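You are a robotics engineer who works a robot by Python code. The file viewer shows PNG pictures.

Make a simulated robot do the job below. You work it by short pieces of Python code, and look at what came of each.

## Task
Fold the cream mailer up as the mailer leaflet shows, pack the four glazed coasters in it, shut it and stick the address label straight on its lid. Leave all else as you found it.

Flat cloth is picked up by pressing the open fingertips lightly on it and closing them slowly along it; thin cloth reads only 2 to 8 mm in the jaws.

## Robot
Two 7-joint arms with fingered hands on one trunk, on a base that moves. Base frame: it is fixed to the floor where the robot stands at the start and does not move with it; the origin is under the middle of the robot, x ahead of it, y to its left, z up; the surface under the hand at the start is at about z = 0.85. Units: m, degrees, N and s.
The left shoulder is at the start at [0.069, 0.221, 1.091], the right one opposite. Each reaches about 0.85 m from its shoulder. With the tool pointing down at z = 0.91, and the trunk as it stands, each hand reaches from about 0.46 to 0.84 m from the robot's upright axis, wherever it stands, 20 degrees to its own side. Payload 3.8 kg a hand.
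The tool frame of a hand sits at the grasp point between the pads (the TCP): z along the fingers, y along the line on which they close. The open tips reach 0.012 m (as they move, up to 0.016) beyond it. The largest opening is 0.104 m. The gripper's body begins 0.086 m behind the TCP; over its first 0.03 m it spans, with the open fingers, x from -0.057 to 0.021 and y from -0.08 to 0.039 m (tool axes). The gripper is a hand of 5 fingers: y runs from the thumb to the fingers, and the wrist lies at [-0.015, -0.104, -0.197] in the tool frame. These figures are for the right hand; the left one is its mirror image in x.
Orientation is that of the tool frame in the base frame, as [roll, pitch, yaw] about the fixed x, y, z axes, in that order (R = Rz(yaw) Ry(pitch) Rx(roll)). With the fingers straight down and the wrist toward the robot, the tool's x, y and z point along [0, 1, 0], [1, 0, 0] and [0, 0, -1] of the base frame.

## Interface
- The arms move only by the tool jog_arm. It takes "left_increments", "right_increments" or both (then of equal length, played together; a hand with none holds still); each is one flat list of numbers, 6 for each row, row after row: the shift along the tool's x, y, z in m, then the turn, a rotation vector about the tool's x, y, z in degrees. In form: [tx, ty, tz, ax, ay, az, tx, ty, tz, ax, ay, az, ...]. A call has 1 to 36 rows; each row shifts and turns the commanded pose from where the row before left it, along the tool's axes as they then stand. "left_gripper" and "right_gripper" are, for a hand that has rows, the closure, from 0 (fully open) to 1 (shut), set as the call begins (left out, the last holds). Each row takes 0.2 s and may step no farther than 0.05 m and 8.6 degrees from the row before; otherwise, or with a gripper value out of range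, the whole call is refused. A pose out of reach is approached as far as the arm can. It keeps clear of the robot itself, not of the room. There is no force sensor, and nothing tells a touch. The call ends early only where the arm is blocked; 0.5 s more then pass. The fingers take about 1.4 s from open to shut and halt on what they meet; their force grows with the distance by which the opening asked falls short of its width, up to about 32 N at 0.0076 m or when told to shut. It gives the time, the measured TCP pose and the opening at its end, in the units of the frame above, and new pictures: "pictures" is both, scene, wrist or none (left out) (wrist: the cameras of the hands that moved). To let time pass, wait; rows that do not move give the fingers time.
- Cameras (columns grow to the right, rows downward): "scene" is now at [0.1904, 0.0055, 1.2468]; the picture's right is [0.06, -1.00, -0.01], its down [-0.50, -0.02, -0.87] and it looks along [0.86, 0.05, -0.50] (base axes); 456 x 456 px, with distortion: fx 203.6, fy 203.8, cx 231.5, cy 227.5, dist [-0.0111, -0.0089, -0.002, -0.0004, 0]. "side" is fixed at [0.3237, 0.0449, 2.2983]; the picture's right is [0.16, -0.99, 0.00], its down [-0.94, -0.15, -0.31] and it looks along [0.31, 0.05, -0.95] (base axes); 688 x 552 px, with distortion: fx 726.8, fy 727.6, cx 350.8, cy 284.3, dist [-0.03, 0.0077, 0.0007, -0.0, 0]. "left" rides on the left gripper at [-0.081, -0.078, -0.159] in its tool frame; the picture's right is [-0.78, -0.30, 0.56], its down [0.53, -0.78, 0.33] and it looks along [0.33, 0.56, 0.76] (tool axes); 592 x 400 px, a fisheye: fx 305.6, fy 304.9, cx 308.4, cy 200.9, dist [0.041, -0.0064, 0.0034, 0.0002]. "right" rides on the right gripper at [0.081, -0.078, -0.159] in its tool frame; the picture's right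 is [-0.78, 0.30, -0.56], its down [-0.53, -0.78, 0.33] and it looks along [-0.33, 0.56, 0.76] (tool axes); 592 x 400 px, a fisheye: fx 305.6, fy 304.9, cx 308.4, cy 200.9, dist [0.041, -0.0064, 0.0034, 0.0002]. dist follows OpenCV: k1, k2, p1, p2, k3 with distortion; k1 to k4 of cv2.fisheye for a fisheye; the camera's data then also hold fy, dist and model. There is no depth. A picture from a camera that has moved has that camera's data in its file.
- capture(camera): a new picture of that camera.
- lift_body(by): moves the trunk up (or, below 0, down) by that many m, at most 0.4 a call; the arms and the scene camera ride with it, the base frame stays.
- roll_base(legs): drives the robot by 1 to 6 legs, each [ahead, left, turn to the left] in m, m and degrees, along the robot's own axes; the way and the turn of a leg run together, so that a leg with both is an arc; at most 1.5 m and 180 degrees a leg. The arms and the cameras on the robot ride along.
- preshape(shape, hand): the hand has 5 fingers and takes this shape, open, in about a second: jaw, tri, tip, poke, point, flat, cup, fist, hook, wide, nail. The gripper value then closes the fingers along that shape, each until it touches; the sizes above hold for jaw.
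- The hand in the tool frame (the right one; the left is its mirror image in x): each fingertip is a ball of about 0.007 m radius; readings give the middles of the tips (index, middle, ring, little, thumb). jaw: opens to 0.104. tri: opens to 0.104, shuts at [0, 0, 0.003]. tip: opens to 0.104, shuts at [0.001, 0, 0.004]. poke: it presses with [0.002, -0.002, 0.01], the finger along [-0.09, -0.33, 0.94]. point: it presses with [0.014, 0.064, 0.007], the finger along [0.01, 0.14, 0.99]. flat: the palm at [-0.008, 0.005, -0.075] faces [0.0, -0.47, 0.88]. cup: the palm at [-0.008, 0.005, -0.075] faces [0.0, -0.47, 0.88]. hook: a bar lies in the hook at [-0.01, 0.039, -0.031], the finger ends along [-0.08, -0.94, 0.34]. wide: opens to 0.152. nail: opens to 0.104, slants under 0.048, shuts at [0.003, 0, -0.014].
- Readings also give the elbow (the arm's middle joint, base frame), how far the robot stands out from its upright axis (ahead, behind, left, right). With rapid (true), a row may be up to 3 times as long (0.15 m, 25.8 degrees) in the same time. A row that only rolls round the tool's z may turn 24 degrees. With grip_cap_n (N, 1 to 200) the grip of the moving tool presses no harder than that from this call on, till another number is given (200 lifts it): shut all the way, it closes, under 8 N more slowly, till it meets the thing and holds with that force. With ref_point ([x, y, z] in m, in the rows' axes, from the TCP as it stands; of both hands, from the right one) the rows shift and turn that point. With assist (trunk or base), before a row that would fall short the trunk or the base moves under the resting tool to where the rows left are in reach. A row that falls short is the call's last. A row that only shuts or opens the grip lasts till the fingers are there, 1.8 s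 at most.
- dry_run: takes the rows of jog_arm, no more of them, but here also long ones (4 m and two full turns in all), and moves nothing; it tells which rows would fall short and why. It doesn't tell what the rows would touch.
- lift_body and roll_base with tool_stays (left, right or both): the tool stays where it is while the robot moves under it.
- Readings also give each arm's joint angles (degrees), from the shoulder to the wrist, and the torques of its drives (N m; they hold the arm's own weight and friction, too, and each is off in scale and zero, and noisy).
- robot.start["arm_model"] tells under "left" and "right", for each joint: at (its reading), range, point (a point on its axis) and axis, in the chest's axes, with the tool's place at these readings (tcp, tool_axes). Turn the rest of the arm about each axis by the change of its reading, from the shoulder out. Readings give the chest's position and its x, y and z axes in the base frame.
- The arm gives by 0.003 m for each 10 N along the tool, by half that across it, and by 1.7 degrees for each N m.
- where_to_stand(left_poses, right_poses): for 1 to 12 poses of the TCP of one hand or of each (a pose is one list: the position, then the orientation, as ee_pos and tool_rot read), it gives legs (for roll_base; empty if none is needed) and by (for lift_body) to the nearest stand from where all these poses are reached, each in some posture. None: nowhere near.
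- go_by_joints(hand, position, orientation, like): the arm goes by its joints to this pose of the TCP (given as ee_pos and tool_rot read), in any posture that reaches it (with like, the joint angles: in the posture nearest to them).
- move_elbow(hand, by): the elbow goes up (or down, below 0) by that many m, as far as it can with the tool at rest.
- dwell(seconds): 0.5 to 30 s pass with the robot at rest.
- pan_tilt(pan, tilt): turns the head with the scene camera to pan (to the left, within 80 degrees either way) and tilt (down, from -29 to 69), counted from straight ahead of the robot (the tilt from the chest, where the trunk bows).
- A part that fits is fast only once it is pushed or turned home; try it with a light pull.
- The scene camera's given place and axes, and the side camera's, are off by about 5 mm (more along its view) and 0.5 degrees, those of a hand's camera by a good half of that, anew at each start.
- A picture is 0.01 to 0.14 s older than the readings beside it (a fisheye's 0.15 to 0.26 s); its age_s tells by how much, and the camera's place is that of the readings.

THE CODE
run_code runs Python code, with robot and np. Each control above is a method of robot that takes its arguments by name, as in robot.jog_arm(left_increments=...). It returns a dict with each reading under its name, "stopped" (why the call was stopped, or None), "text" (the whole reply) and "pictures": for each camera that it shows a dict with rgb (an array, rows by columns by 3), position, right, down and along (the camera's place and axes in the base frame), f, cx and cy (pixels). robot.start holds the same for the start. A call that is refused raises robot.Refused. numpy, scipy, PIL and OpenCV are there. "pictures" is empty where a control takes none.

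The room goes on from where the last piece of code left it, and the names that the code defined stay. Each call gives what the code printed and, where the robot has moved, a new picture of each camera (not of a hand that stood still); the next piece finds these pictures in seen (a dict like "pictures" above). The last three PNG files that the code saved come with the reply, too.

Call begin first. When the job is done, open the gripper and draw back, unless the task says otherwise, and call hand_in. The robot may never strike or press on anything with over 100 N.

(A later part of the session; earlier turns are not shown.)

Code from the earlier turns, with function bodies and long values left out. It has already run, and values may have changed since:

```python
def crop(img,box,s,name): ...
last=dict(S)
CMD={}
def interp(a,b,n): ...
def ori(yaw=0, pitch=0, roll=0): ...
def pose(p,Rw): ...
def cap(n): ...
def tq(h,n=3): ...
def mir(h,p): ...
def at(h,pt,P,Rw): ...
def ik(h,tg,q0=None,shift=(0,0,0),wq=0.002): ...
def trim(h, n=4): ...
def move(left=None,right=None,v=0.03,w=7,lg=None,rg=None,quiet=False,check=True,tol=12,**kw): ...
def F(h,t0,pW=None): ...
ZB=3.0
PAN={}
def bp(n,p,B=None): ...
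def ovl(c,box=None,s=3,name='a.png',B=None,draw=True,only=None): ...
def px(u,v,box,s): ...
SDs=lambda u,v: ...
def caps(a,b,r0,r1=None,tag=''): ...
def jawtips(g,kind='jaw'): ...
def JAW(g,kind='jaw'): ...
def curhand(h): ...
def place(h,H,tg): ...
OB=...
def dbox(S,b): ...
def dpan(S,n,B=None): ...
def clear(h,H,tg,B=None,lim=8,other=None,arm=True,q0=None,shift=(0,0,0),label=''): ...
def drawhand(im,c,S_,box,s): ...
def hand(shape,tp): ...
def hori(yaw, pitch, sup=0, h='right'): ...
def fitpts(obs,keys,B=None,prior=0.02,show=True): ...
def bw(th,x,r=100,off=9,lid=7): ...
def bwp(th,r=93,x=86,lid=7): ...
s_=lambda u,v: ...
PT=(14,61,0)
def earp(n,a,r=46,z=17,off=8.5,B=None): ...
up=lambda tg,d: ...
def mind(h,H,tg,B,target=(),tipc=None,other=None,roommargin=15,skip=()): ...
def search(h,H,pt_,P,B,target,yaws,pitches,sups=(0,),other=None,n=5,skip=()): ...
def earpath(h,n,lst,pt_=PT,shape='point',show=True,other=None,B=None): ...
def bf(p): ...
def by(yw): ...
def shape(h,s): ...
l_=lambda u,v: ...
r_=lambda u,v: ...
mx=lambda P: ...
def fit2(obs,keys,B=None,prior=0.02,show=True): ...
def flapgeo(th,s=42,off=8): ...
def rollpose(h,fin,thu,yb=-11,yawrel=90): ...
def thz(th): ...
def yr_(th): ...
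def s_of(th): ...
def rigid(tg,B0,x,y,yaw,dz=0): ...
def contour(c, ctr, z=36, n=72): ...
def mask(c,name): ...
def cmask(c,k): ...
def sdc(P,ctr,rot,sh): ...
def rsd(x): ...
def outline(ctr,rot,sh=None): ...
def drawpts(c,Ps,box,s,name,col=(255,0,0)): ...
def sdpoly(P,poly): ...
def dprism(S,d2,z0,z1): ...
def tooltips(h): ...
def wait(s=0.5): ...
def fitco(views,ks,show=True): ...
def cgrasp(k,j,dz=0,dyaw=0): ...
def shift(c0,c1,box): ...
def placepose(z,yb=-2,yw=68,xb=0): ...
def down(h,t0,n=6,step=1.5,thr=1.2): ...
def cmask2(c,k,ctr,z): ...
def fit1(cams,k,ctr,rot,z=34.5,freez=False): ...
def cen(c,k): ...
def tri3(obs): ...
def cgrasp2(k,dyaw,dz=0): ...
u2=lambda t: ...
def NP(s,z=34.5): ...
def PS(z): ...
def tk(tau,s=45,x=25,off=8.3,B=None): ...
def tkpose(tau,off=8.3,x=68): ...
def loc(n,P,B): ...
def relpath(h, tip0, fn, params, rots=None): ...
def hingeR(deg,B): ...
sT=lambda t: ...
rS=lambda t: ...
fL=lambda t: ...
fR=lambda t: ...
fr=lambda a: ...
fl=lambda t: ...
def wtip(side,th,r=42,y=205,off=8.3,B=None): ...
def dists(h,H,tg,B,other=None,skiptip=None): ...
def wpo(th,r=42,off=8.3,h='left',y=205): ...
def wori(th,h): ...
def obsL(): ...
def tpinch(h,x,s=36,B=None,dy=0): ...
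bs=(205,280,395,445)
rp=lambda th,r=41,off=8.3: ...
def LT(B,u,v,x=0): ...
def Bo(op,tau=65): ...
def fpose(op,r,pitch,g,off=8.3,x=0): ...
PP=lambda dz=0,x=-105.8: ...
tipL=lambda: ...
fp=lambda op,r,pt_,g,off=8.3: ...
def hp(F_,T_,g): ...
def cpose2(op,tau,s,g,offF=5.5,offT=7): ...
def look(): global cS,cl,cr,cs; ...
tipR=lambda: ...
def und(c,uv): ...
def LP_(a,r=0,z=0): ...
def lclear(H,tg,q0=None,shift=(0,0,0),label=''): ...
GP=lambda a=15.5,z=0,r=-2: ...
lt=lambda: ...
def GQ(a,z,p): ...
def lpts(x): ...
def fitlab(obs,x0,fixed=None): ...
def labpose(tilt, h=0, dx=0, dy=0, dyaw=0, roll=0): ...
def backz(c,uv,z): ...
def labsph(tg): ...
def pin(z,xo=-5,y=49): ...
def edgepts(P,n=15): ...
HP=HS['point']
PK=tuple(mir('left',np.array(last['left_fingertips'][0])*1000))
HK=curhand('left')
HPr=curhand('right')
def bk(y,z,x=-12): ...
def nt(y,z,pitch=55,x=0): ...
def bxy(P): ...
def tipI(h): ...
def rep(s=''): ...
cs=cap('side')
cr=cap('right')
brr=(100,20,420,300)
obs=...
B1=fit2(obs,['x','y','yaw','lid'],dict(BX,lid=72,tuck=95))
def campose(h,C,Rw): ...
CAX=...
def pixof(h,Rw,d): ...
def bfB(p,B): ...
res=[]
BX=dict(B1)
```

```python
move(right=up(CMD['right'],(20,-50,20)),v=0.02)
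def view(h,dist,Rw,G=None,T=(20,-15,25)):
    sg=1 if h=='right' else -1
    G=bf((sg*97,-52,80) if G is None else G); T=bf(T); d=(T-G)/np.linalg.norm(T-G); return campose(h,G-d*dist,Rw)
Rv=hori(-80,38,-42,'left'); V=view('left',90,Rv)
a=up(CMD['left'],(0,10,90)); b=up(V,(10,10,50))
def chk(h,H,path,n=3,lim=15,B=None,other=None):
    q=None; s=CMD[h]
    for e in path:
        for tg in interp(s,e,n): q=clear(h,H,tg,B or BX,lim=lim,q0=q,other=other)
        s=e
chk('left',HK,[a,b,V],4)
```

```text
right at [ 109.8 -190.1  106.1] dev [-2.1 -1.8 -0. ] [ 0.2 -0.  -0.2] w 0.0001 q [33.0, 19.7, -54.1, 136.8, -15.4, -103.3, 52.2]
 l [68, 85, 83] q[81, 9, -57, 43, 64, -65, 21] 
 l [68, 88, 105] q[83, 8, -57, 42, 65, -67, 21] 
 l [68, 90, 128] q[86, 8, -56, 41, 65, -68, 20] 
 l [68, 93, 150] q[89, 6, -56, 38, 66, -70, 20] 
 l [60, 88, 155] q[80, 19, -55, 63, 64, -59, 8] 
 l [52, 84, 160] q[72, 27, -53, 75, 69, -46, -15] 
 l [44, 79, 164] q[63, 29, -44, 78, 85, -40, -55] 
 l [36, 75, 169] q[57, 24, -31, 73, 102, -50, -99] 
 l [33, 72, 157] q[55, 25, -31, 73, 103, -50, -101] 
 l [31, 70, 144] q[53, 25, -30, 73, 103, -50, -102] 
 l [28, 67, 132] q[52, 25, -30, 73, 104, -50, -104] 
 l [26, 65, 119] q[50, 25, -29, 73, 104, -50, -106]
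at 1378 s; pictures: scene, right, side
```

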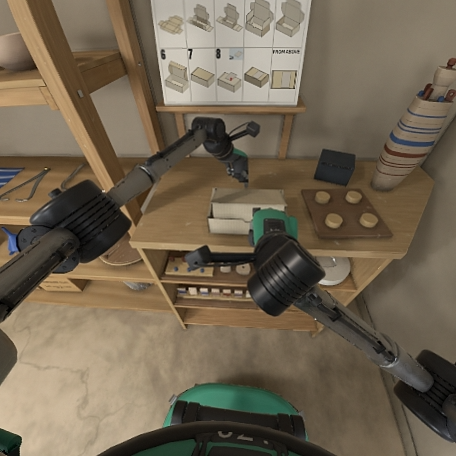

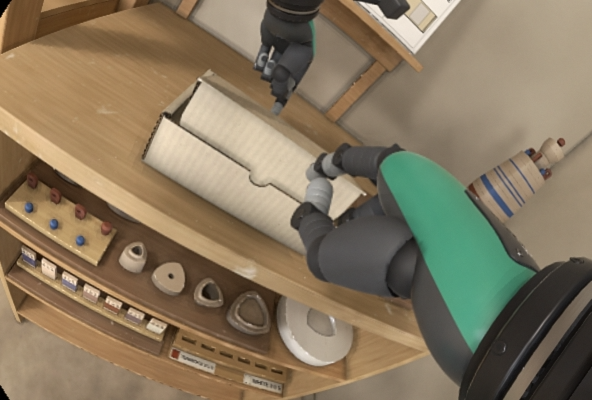

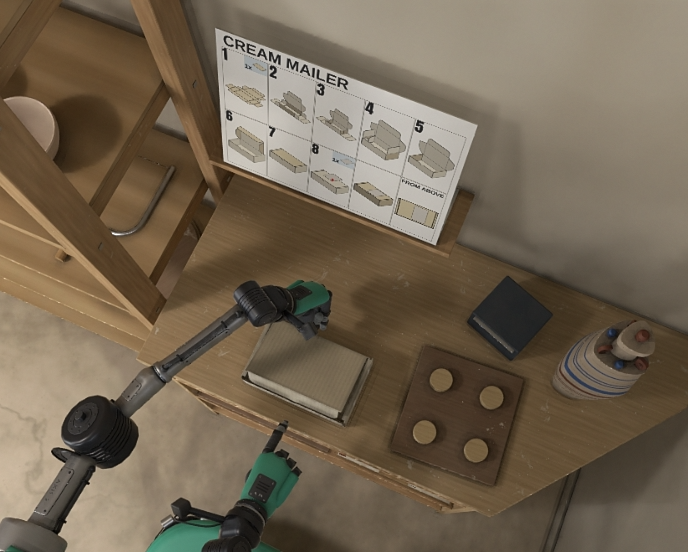

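```python
move(left=[a,b],v=0.02,w=4)
print(last['left_elbow'] if 'left_elbow' in last else '')
move(left=V,v=0.012,w=4); wait(0.6)
cl=cap('left')
def boost(img,lo=0,hi=110,g=0.8): return (np.clip((img.astype(float)-lo)/(hi-lo),0,1)**g*255).astype(np.uint8)
crop(cl['rgb'],(0,0,592,400),2,'a.png'); crop(boost(cl['rgb']),(380,10,580,210),5.5,'b.png')
```

```text
left at [ 34.2  73.7 169. ] dev [-1.6 -1.  -0.2] [-0.1  0.1  0.1] w 0.0001 q [58.6, 27.2, -35.8, 72.5, 107.0, -47.8, -100.0]
[0.3628, 0.5837, 1.0182]
left at [ 24.1  62.9 120.6] dev [-1.6 -1.8  1.4] [-0.2 -0.  -0. ] w 0.0001 q [52.1, 27.2, -33.3, 72.7, 108.5, -47.8, -106.6]
at 1386 s; pictures: scene, left, side, a.png, b.png
```

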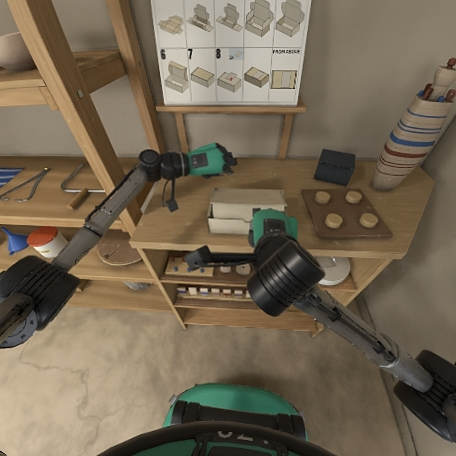

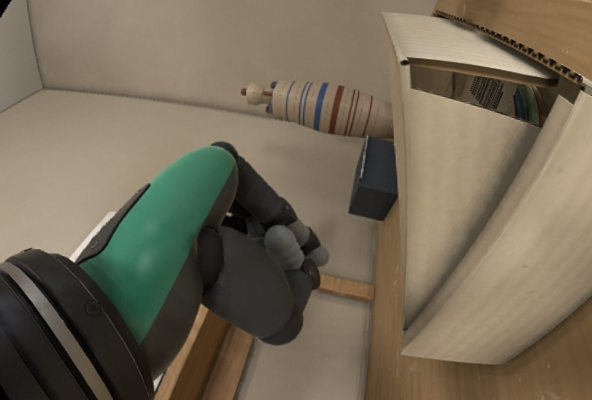

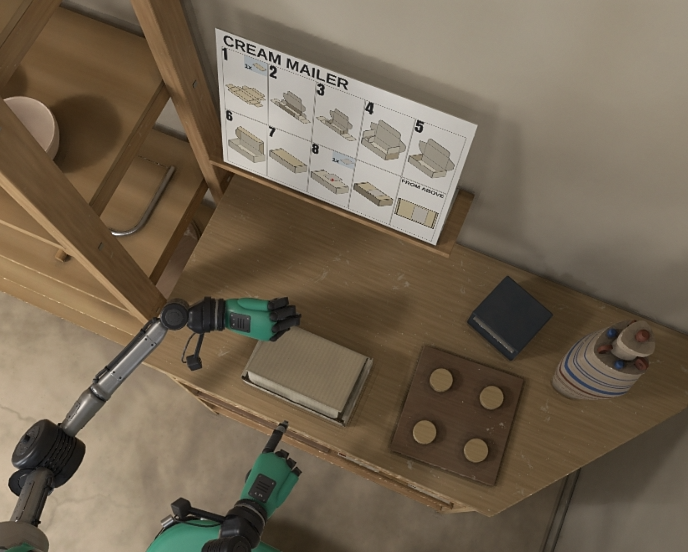

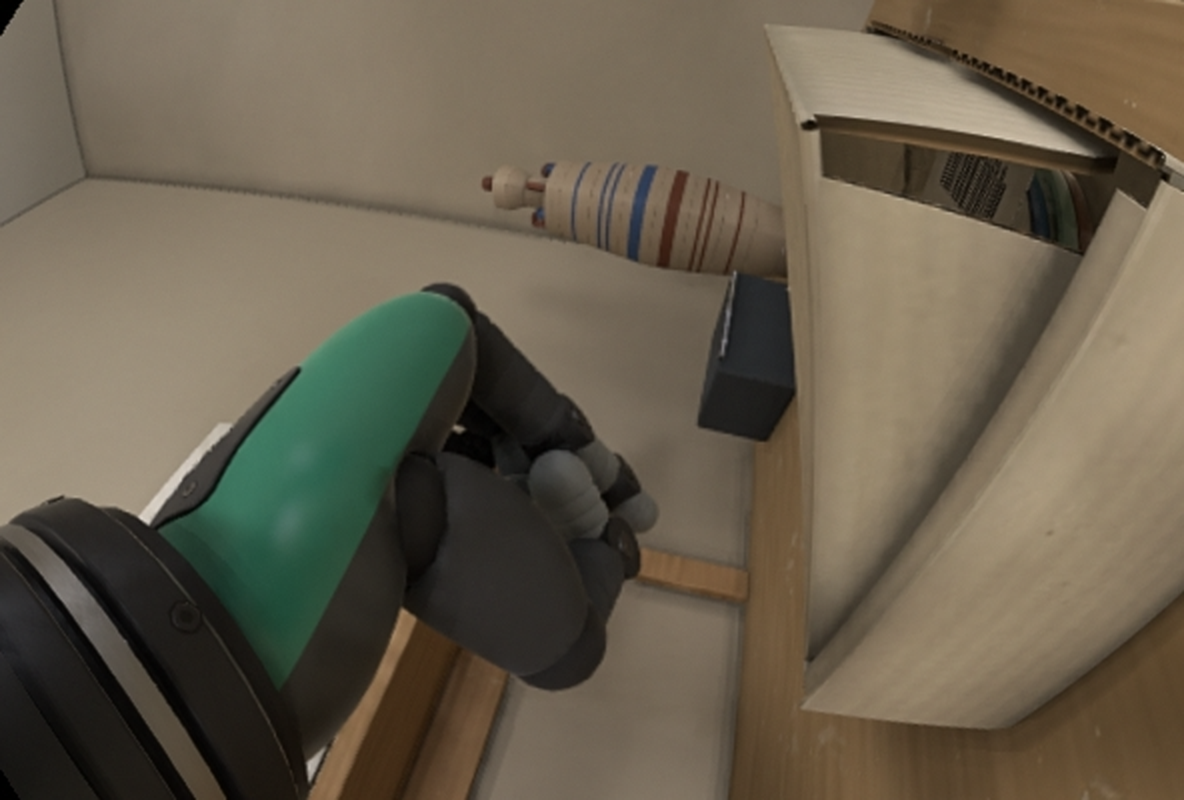

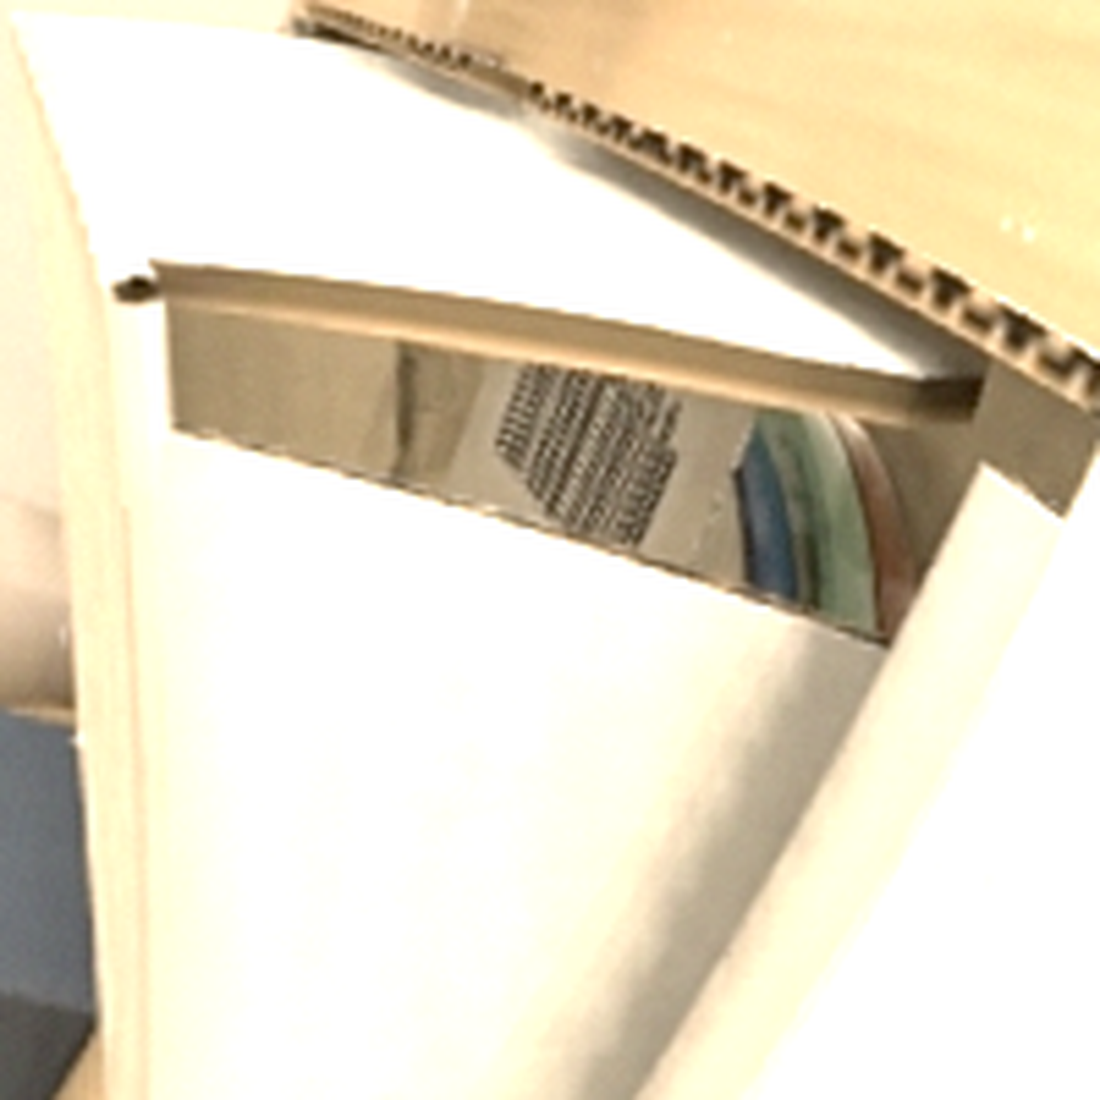

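```python
for yaw,pitch,sup in ((-45,20,0),(-45,30,0),(-60,25,0),(-60,30,-15),(-45,25,15),(-30,25,-15),(-45,25,-20)):
    tg=at('left',PK,bf((-106,-35,74)),hori(yaw,pitch,sup,'left'))
    d=[dists('left',HK,tg,Bo(op,tau),skiptip=bf((-106,-35,74))) for op,tau in ((18,100),(35,80),(60,80))]
    print((yaw,pitch,sup),'dir',np.round(hori(yaw,pitch,sup,'left')@np.array([0.09,-0.33,0.94]),2),{k:round(float(min(x[k][0] for x in d))) for k in ('lid','wingL','tuck')})
    clear('left',HK,tg,BX,lim=0,other=place('right',HPr,nt(-60,110,40)))
```

```text
(-45, 20, 0) dir [-0.06  0.07 -1.  ] {'lid': -7, 'wingL': -9, 'tuck': -3}
 l [-28, -45, 77] q[33, 34, -21, 106, 59, -60, -16] lid/i -7; sideL/i -1; brL/i -1; inL/i -0; wingL/i -7
(-45, 30, 0) dir [ 0.07  0.19 -0.98] {'lid': -5, 'wingL': -4, 'tuck': 3}
 l [-28, -45, 77] q[24, 30, -13, 108, 62, -52, -25] lid/i -5; sideL/i -1; brL/i -1; inL/i -0; wingL/i -4
(-60, 25, 0) dir [ 0.04  0.13 -0.99] {'lid': -7, 'wingL': -6, 'tuck': 1}
 l [-28, -44, 77] q[46, 48, -39, 97, 94, -47, -39] lid/i -7; sideL/i -1; brL/i -1; inL/i -0; wingL/i -6
(-60, 30, -15) dir [-0.01  0.39 -0.92] {'lid': -9, 'wingL': -9, 'tuck': -4}
 l [-27, -45, 77] q[35, 47, -31, 105, 85, -40, -48] lid/i -8; sideL/i -1; brL/i -1; inL/i -0; wingL/i -9
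(-45, 25, 15) dir [ 0.19 -0.05 -0.98] {'lid': -2, 'wingL': -2, 'tuck': 14}
 l [-28, -44, 77] q[37, 44, -29, 101, 80, -47, -13] lid/i -2; sideL/i -1; brL/i -1; inL/i -0; wingL/i -2
(-30, 25, -15) dir [-0.25  0.26 -0.93] {'lid': -9, 'wingL': -10, 'tuck': -8}
 l [-27, -46, 77] q[17, 1, -6, 119, 17, -67, -29] lid/i -9; sideL/i -1; brL/i -1; inL/i -0; wingL/i -9; OTHER cam/cam 16
(-45, 25, -20) dir [-0.23  0.37 -0.9 ] {'lid': -8, 'wingL': -10, 'tuck': -10}
 l [-27, -46, 77] q[21, 19, -11, 115, 40, -61, -36] lid/i -8; sideL/i -1; brL/i -1; inL/i -0; wingL/i -9; OTHER cam/cam 35
at 1386 s; pictures: none, as the robot has not moved
```

```python
res=[]; SRr=place('right',HPr,nt(-60,110,40))
P=bf((-106.5,-35,74))
for sh,H,pt_ in (('poke',HK,PK),('point',HP,PT)):
  for yaw in (-45,-60,-75):
    for pitch in (0,10,20,30,40,50):
        for sup in (-15,0,15,30):
            tg=at('left',pt_,P,hori(yaw,pitch,sup,'left'))
            S_,t=place('left',H,tg); m=np.linalg.norm(S_[:,:3]-P,axis=1)>10
            dl=min(dpan(S_[m],n,Bo(op,80)).min() for n in ('lid','wingL','tuck') for op in (18,35,60))
            if dl<3: continue
            q,e,ea,pt=ik('left',tg,None)
            if e>1.5 or ea>1: continue
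            a=caps(pt[5],pt[4],33,36,'fore')+caps(pt[4],pt[3],40,65,'elbow'); S2=np.vstack([S_,[x[:4] for x in a]])
            dob=min(dbox(S2,b).min() for n,b in OB.items())
            do=(np.linalg.norm(S_[:,None,:3]-SRr[0][None,:,:3],axis=-1)-S_[:,None,3]-SRr[0][None,:,3]).min()
            if dob>25: res.append((sh,yaw,pitch,sup,round(float(dl),1),round(dob),round(do),np.round(q).astype(int).tolist()))
for r in res: print(r)
```

```text
('poke', -45, 30, 30, 3.2, 37, 98, [46, 53, -46, 94, 114, -35, -25])
('poke', -45, 40, 30, 5.0, 39, 99, [38, 51, -40, 93, 130, -32, -46])
('poke', -45, 50, 15, 4.6, 57, 98, [25, 47, -29, 98, 130, -26, -67])
('poke', -45, 50, 30, 6.3, 40, 100, [28, 43, -28, 89, 136, -37, -61])
('point', -45, 0, 15, 5.3, 62, 99, [49, 49, -37, 102, 76, -71, 1])
('point', -45, 0, 30, 7.4, 42, 100, [51, 52, -41, 98, 87, -67, 8])
('point', -45, 10, 0, 4.7, 65, 97, [35, 47, -25, 110, 66, -64, -12])
('point', -45, 10, 15, 6.7, 63, 100, [40, 53, -33, 105, 80, -58, -5])
('point', -45, 10, 30, 8.7, 44, 100, [45, 57, -41, 100, 94, -53, -1])
('point', -45, 20, -15, 4.4, 65, 74, [18, 33, -8, 116, 52, -61, -32])
('point', -45, 20, 0, 6.3, 65, 94, [23, 43, -15, 111, 67, -55, -21])
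('point', -45, 20, 15, 8.1, 65, 100, [34, 57, -33, 106, 88, -43, -14])
('point', -45, 20, 30, 9.9, 51, 100, [42, 61, -45, 101, 108, -39, -15])
('point', -45, 30, -15, 6.0, 55, 80, [10, 31, -5, 115, 59, -48, -41])
('point', -45, 30, 0, 7.7, 56, 95, [18, 50, -19, 110, 78, -36, -29])
('point', -45, 30, 15, 9.5, 56, 100, [39, 64, -48, 104, 113, -24, -36])
('point', -45, 30, 30, 11.1, 45, 100, [37, 61, -45, 98, 127, -31, -38])
('point', -45, 40, -15, 7.3, 45, 93, [6, 33, -6, 112, 73, -33, -54])
('point', -45, 40, 0, 9.0, 45, 100, [29, 63, -43, 107, 128, -11, -70])
('point', -45, 40, 15, 10.7, 42, 100, [25, 58, -35, 101, 131, -24, -63])
('point', -45, 40, 30, 12.2, 31, 100, [25, 53, -33, 94, 136, -34, -57])
('point', -45, 50, -15, 8.5, 29, 100, [6, 42, -16, 107, 116, -16, -90])
('point', -45, 50, 0, 10.3, 29, 100, [10, 42, -17, 102, 124, -25, -83])
('point', -60, 0, 15, 4.4, 26, 98, [59, 47, -45, 89, 89, -74, -20])
('point', -60, 10, -15, 3.2, 58, 95, [45, 52, -36, 104, 78, -58, -40])
('point', -60, 10, 0, 4.9, 34, 97, [50, 52, -40, 97, 88, -61, -34])
('point', -60, 20, -15, 5.5, 56, 97, [38, 56, -34, 104, 88, -45, -48])
('point', -60, 20, 0, 6.6, 31, 100, [44, 56, -39, 97, 99, -49, -44])
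('point', -60, 30, -15, 7.1, 55, 99, [34, 59, -36, 102, 106, -33, -65])
('point', -60, 30, 0, 8.3, 34, 100, [37, 56, -37, 96, 114, -41, -60])
('point', -60, 40, -15, 8.7, 45, 100, [23, 51, -25, 99, 118, -33, -84])
('point', -60, 40, 0, 9.9, 37, 100, [28, 50, -29, 92, 124, -42, -76])
at 1386 s; pictures: none, as the robot has not moved
```

```python
move(left=up(V,(-10,0,60)),v=0.02); shape('left','point'); HL=curhand('left')
Rr=hori(-45,12,12,'left')
def rim(z,x=-106,y=-35): return at('left',PT,bf((x,y,z)),Rr)
path=[rim(170,-70,10),rim(130,-112,-35),rim(84)]
chk('left',HL,path,3,lim=10,other=place('right',HPr,CMD['right']))
move(left=path[:2],v=0.015,w=4); trim('left'); move(left=rim(82),v=0.01); wait(0.5)
t0L=tq('left',2)
cs=cap('side'); cl=cap('left'); crop(cs['rgb'],bs,6,'a.png'); crop(cl['rgb'],(200,50,592,400),3,'b.png')
```

```text
left at [ 13.9  62.8 179.2] dev [-1.9 -2.   0. ] [-0.2  0.  -0.1] w 0.0001 q [57.4, 30.7, -34.4, 76.2, 107.9, -48.9, -98.3]
 l [-3, 31, 171] q[57, 40, -40, 89, 94, -44, -58] 
 l [-21, -3, 163] q[60, 45, -42, 96, 83, -51, -24] 
 l [-39, -37, 155] q[63, 48, -44, 98, 81, -63, 0] 
 l [-53, -52, 142] q[59, 52, -43, 102, 83, -60, 0] 
 l [-67, -67, 128] q[55, 56, -42, 105, 84, -58, -1] 
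 l [-80, -83, 115] q[51, 61, -41, 108, 86, -55, -3] 
 l [-78, -82, 100] q[50, 60, -41, 108, 85, -53, -4] 
 l [-76, -82, 84] q[48, 60, -42, 107, 84, -52, -4] lid/i 2; wingL/i 3
 l [-74, -82, 69] q[47, 59, -43, 107, 84, -50, -5] lid/i 5; sideL/i 9; brL/i 9; inL/i 9; wingL/i 3
left at [-83.1 -82.5 115.9] dev [-2.8  0.   0.8] [ 0.3 -0.2 -0.2] w 0.096 q [56.6, 63.3, -47.4, 107.6, 89.8, -51.9, -3.7]
left trim [-1.5 -0.4  0.2] [ 0.1 -0.2 -0.2]
left at [-75.3 -81.2  67.6] dev [-1.   1.2  0.5] [-0.5  0.2 -0.3] w 0.096 q [52.5, 61.0, -49.6, 105.8, 86.3, -47.9, -5.0]
at 1402 s; pictures: scene, left, side, a.png, b.png
```

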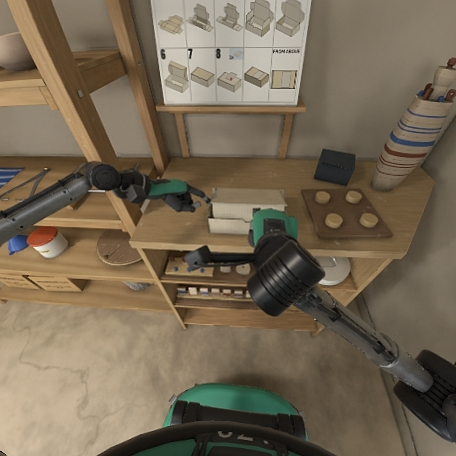

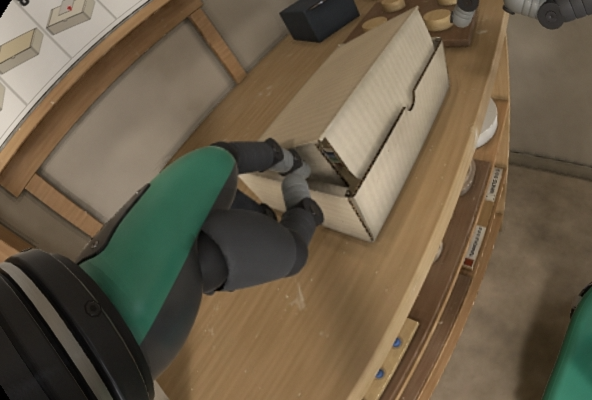

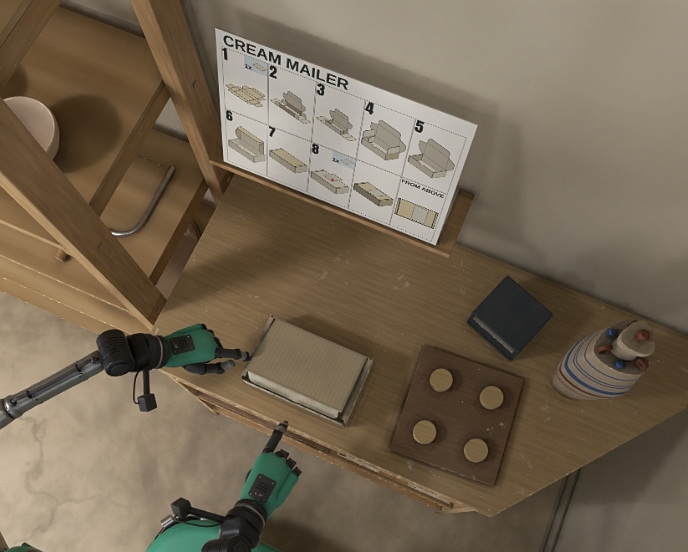

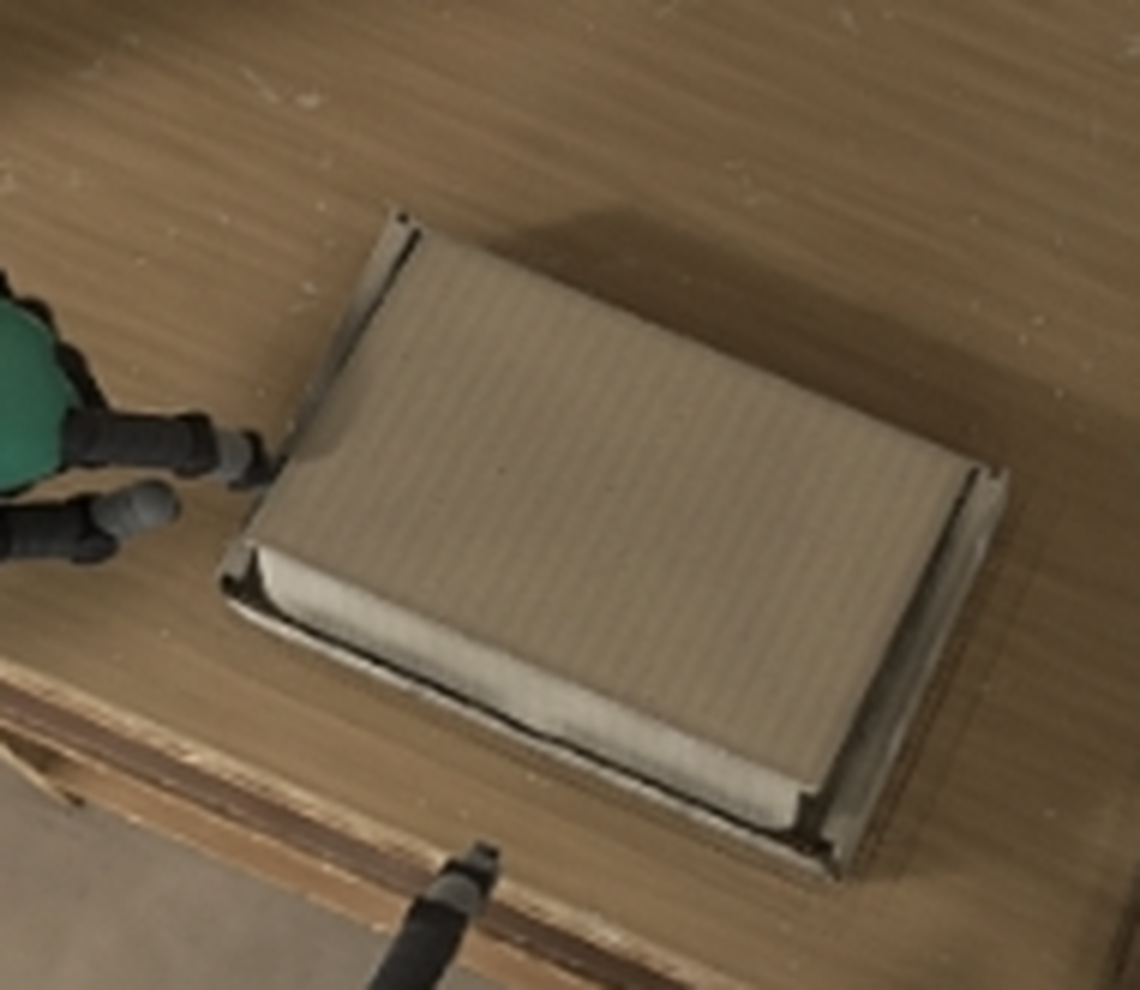

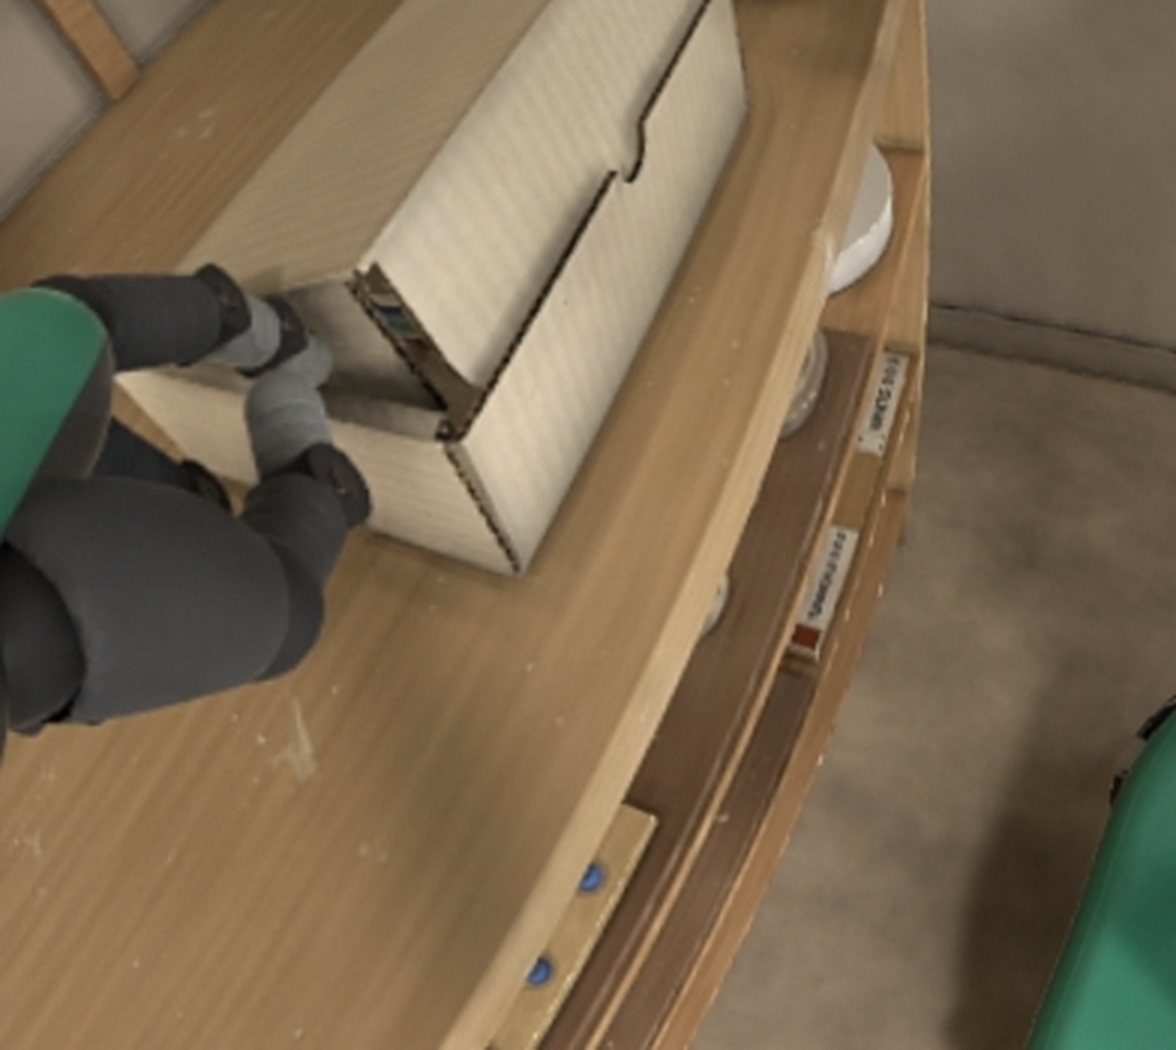

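```python
def tk(op,off,d=10,pitch=62,tau=95): return at('right',PT,bp('tuck',(0,259+d,-off),Bo(op,tau)),ori(BX['yaw'],pitch))
chk('right',HPr,[tk(18,45),tk(18,12)],3,lim=6,other=place('left',HL,rim(70)))
move(right=[tk(18,45)],v=0.015,w=5); trim('right'); move(right=tk(18,14),v=0.008); wait(0.5); t0R=tq('right',2)
for z in (77,74,72,70,68,66):
    move(left=rim(z),v=0.003,quiet=True); rep(z)
    if F('left',t0L,tipI('left'))[2]>6: break
for off in (10,8,6,4):
    move(right=tk(18,off),v=0.003,quiet=True); rep(off); oo=off
    if np.linalg.norm(F('right',t0R,tipI('right')))>2.5: break
wait(0.5)
cs=cap('side'); cl=cap('left'); crop(cs['rgb'],bs,6,'a.png'); crop(cl['rgb'],(200,0,592,350),3,'b.png')
```

```text
r [106, -171, 88] q[30, 27, -63, 135, -31, -89, 62] 
 r [101, -154, 71] q[29, 31, -70, 127, -50, -79, 75] 
 r [95, -137, 53] q[31, 30, -77, 115, -69, -76, 91] 
 r [95, -126, 50] q[32, 30, -76, 113, -68, -75, 92] 
 r [95, -116, 48] q[33, 29, -75, 112, -67, -74, 93] 
 r [95, -105, 45] q[33, 29, -75, 110, -67, -73, 94] lid/i 6; tuck/i 3
right at [  94.6 -138.1   51.8] dev [-0.8 -1.  -0.9] [ 0.3 -0.2  0.3] w 0.0001 q [28.4, 30.0, -74.0, 115.1, -70.7, -73.4, 90.9]
right trim [-0.3 -0.1 -0.3] [ 0.2 -0.2  0.2]
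right at [  94.3 -108.5   46.5] dev [-0.6 -1.5  0.8] [ 0.1  0.3 -0.3] w 0.0001 q [31.2, 28.2, -72.8, 110.0, -68.3, -71.6, 93.2]
77 L [-105.7  -35.    74.8] [-0.6 -0.3  0.3] R [  1.  -69.2 103.1] [-0.3  0.   0. ] [14.4 63.4  0.3]
74 L [-104.5  -34.4   72.7] [ 0.2  0.2 -0.5] R [  1.1 -69.2 103.1] [ 0.1 -0.7  0.1] [14.4 63.4  0.3]
72 L [-105.2  -33.2   72.7] [-0.7 -0.5  0.5] R [  1.  -69.3 103.1] [-0.1 -0.4 -0.2] [14.4 63.4  0.3]
70 L [-105.8  -32.9   73. ] [-0.5 -0.1  1.2] R [  1.  -69.4 103.2] [-0.1 -0.4 -0.1] [14.4 63.4  0.3]
68 L [-105.1  -32.8   71.5] [-0.9 -0.6  2.8] R [  1.  -69.6 103.3] [-0.3 -0.1  0. ] [14.4 63.4  0.3]
66 L [-104.2  -32.8   72.7] [-1.2 -1.2  4.2] R [  1.  -69.7 103.3] [-0.1 -0.3 -0. ] [14.4 63.4  0.3]
10 L [-104.3  -32.8   70.6] [-0.4 -0.3  4.9] R [  0.2 -66.6 101.2] [-0.2 -0.1  0. ] [14.4 63.4  0.3]
8 L [-104.5  -33.8   70.9] [-0.   0.6  4.8] R [  0.6 -64.1 101.5] [-0.4 -2.8  0.3] [14.4 63.4  0.3]
at 1416 s; pictures: scene, right, left, side, a.png, b.png
```

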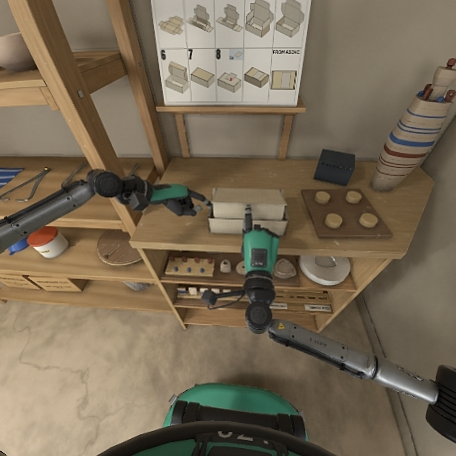

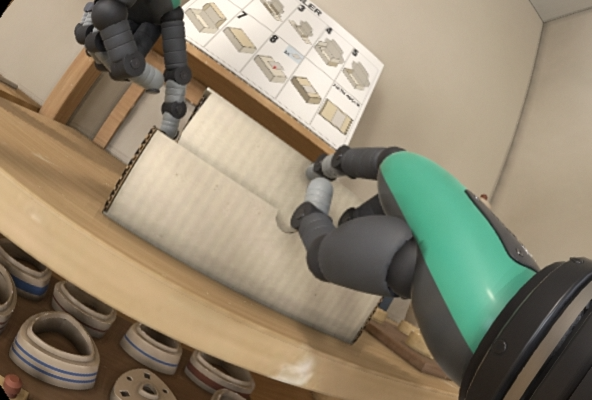

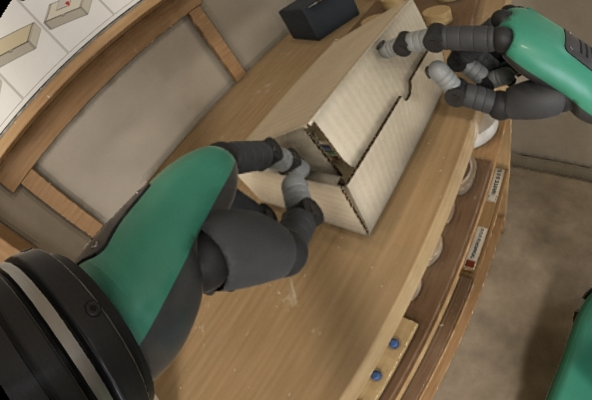

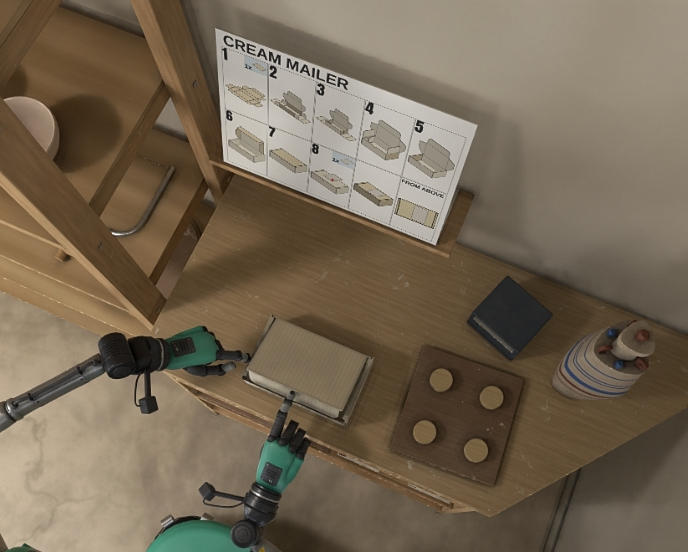

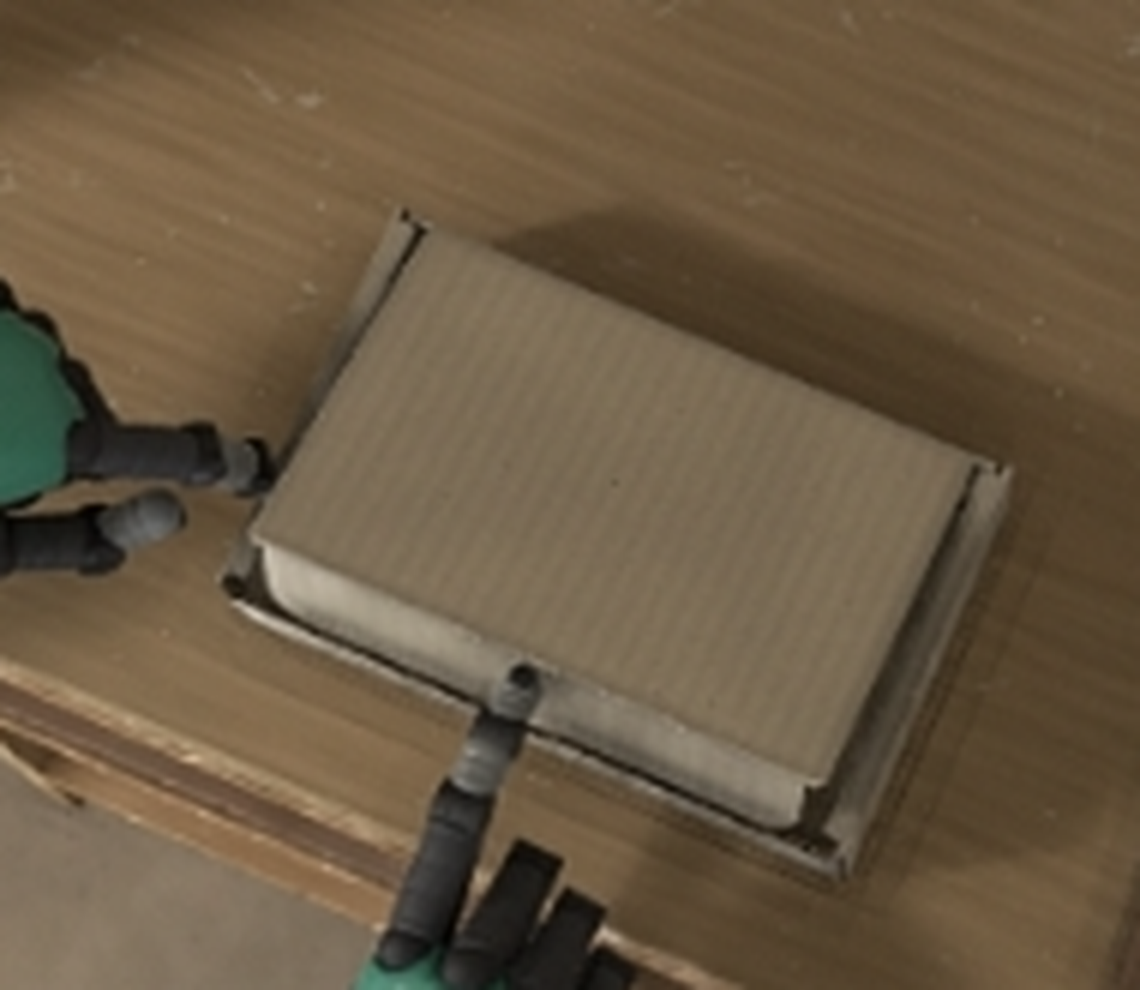

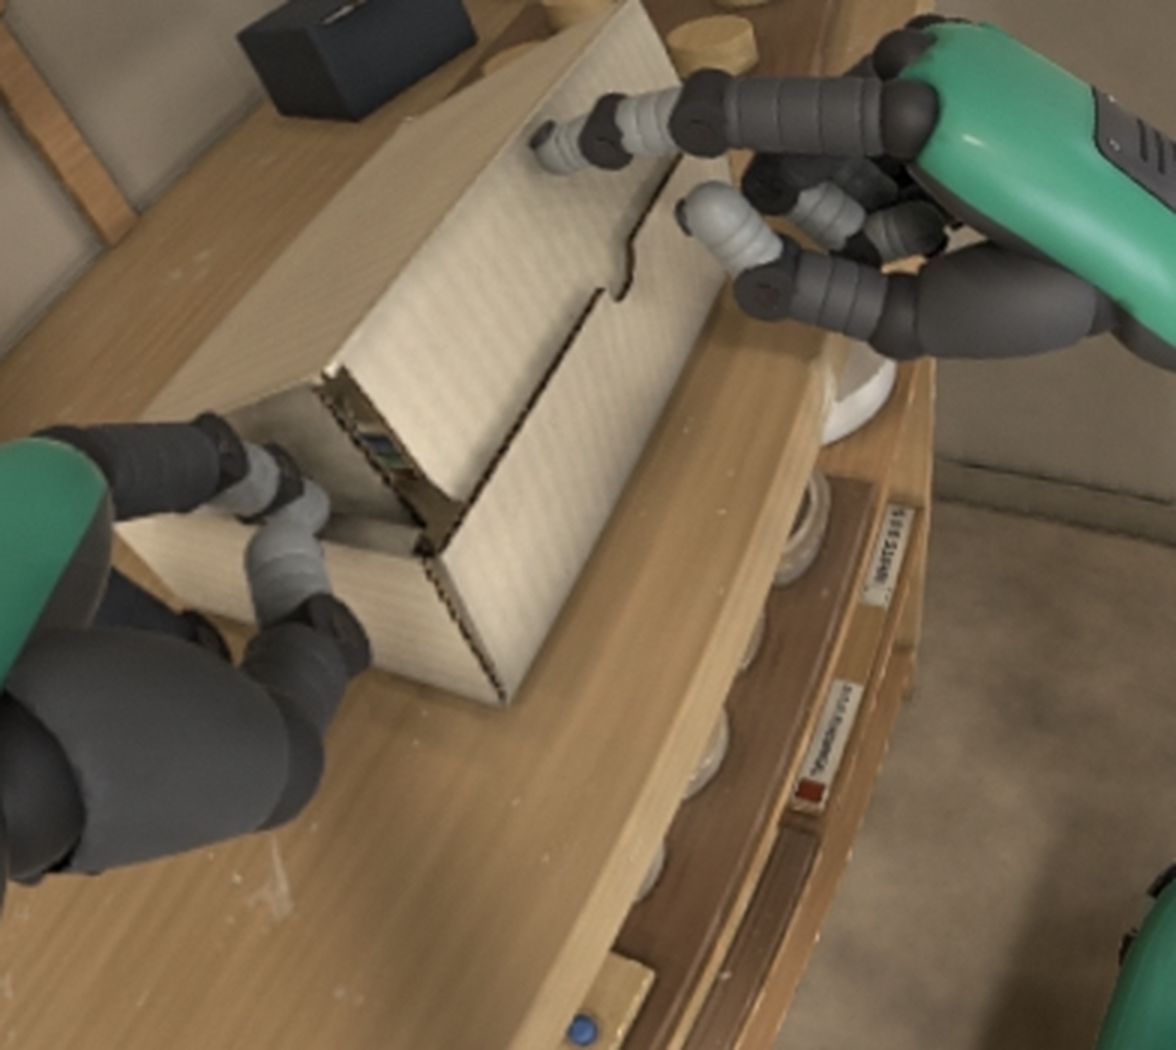

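```python
move(left=rim(64),v=0.003,quiet=True); rep('l')
for op in (21,24,27,30,33):
    move(right=[tk(op-1.5,7.3),tk(op,7.3)],v=0.004,quiet=True,check=False); rep(op)
    if np.linalg.norm(F('right',t0R,tipI('right')))>8: break
wait(0.5)
cs=cap('side'); cl=cap('left'); crop(cs['rgb'],bs,6,'a.png'); crop(cl['rgb'],(200,0,592,350),3,'b.png')
```

```text
l L [-104.5  -32.6   69.9] [-0.8 -1.1  7.2] R [  1.8 -67.  101. ] [ 0.  -2.9  1.2] [13.7 61.7 -0.3]
21 L [-104.6  -32.1   69.8] [-0.   0.3  6.7] R [ -0.3 -62.7 107.4] [ 0.2 -1.6 -0.1] [13.7 61.7 -0.3]
24 L [-105.1  -31.1   70.4] [-0.1 -0.5  7.4] R [  0.9 -58.8 113.9] [ 0.4 -1.2  0.3] [14.1 63.1  0.2]
27 L [-105.1  -31.5   70.3] [-0.5  0.   6.8] R [  1.4 -58.  120.2] [ 0.7 -3.7 -0. ] [13.3 61.4 -0.7]
30 L [-105.   -31.3   70. ] [-0.3 -0.2  7.7] R [ -0.1 -53.2 128.1] [ 0.8 -3.2  0.5] [14.2 63.3  0.7]
33 L [-105.1  -31.4   70.2] [0.  0.4 6.6] R [  1.7 -49.1 132.7] [ 0.9 -3.3  0. ] [14.5 62.3 -0.8]
at 1423 s; pictures: scene, right, left, side, a.png, b.png
```

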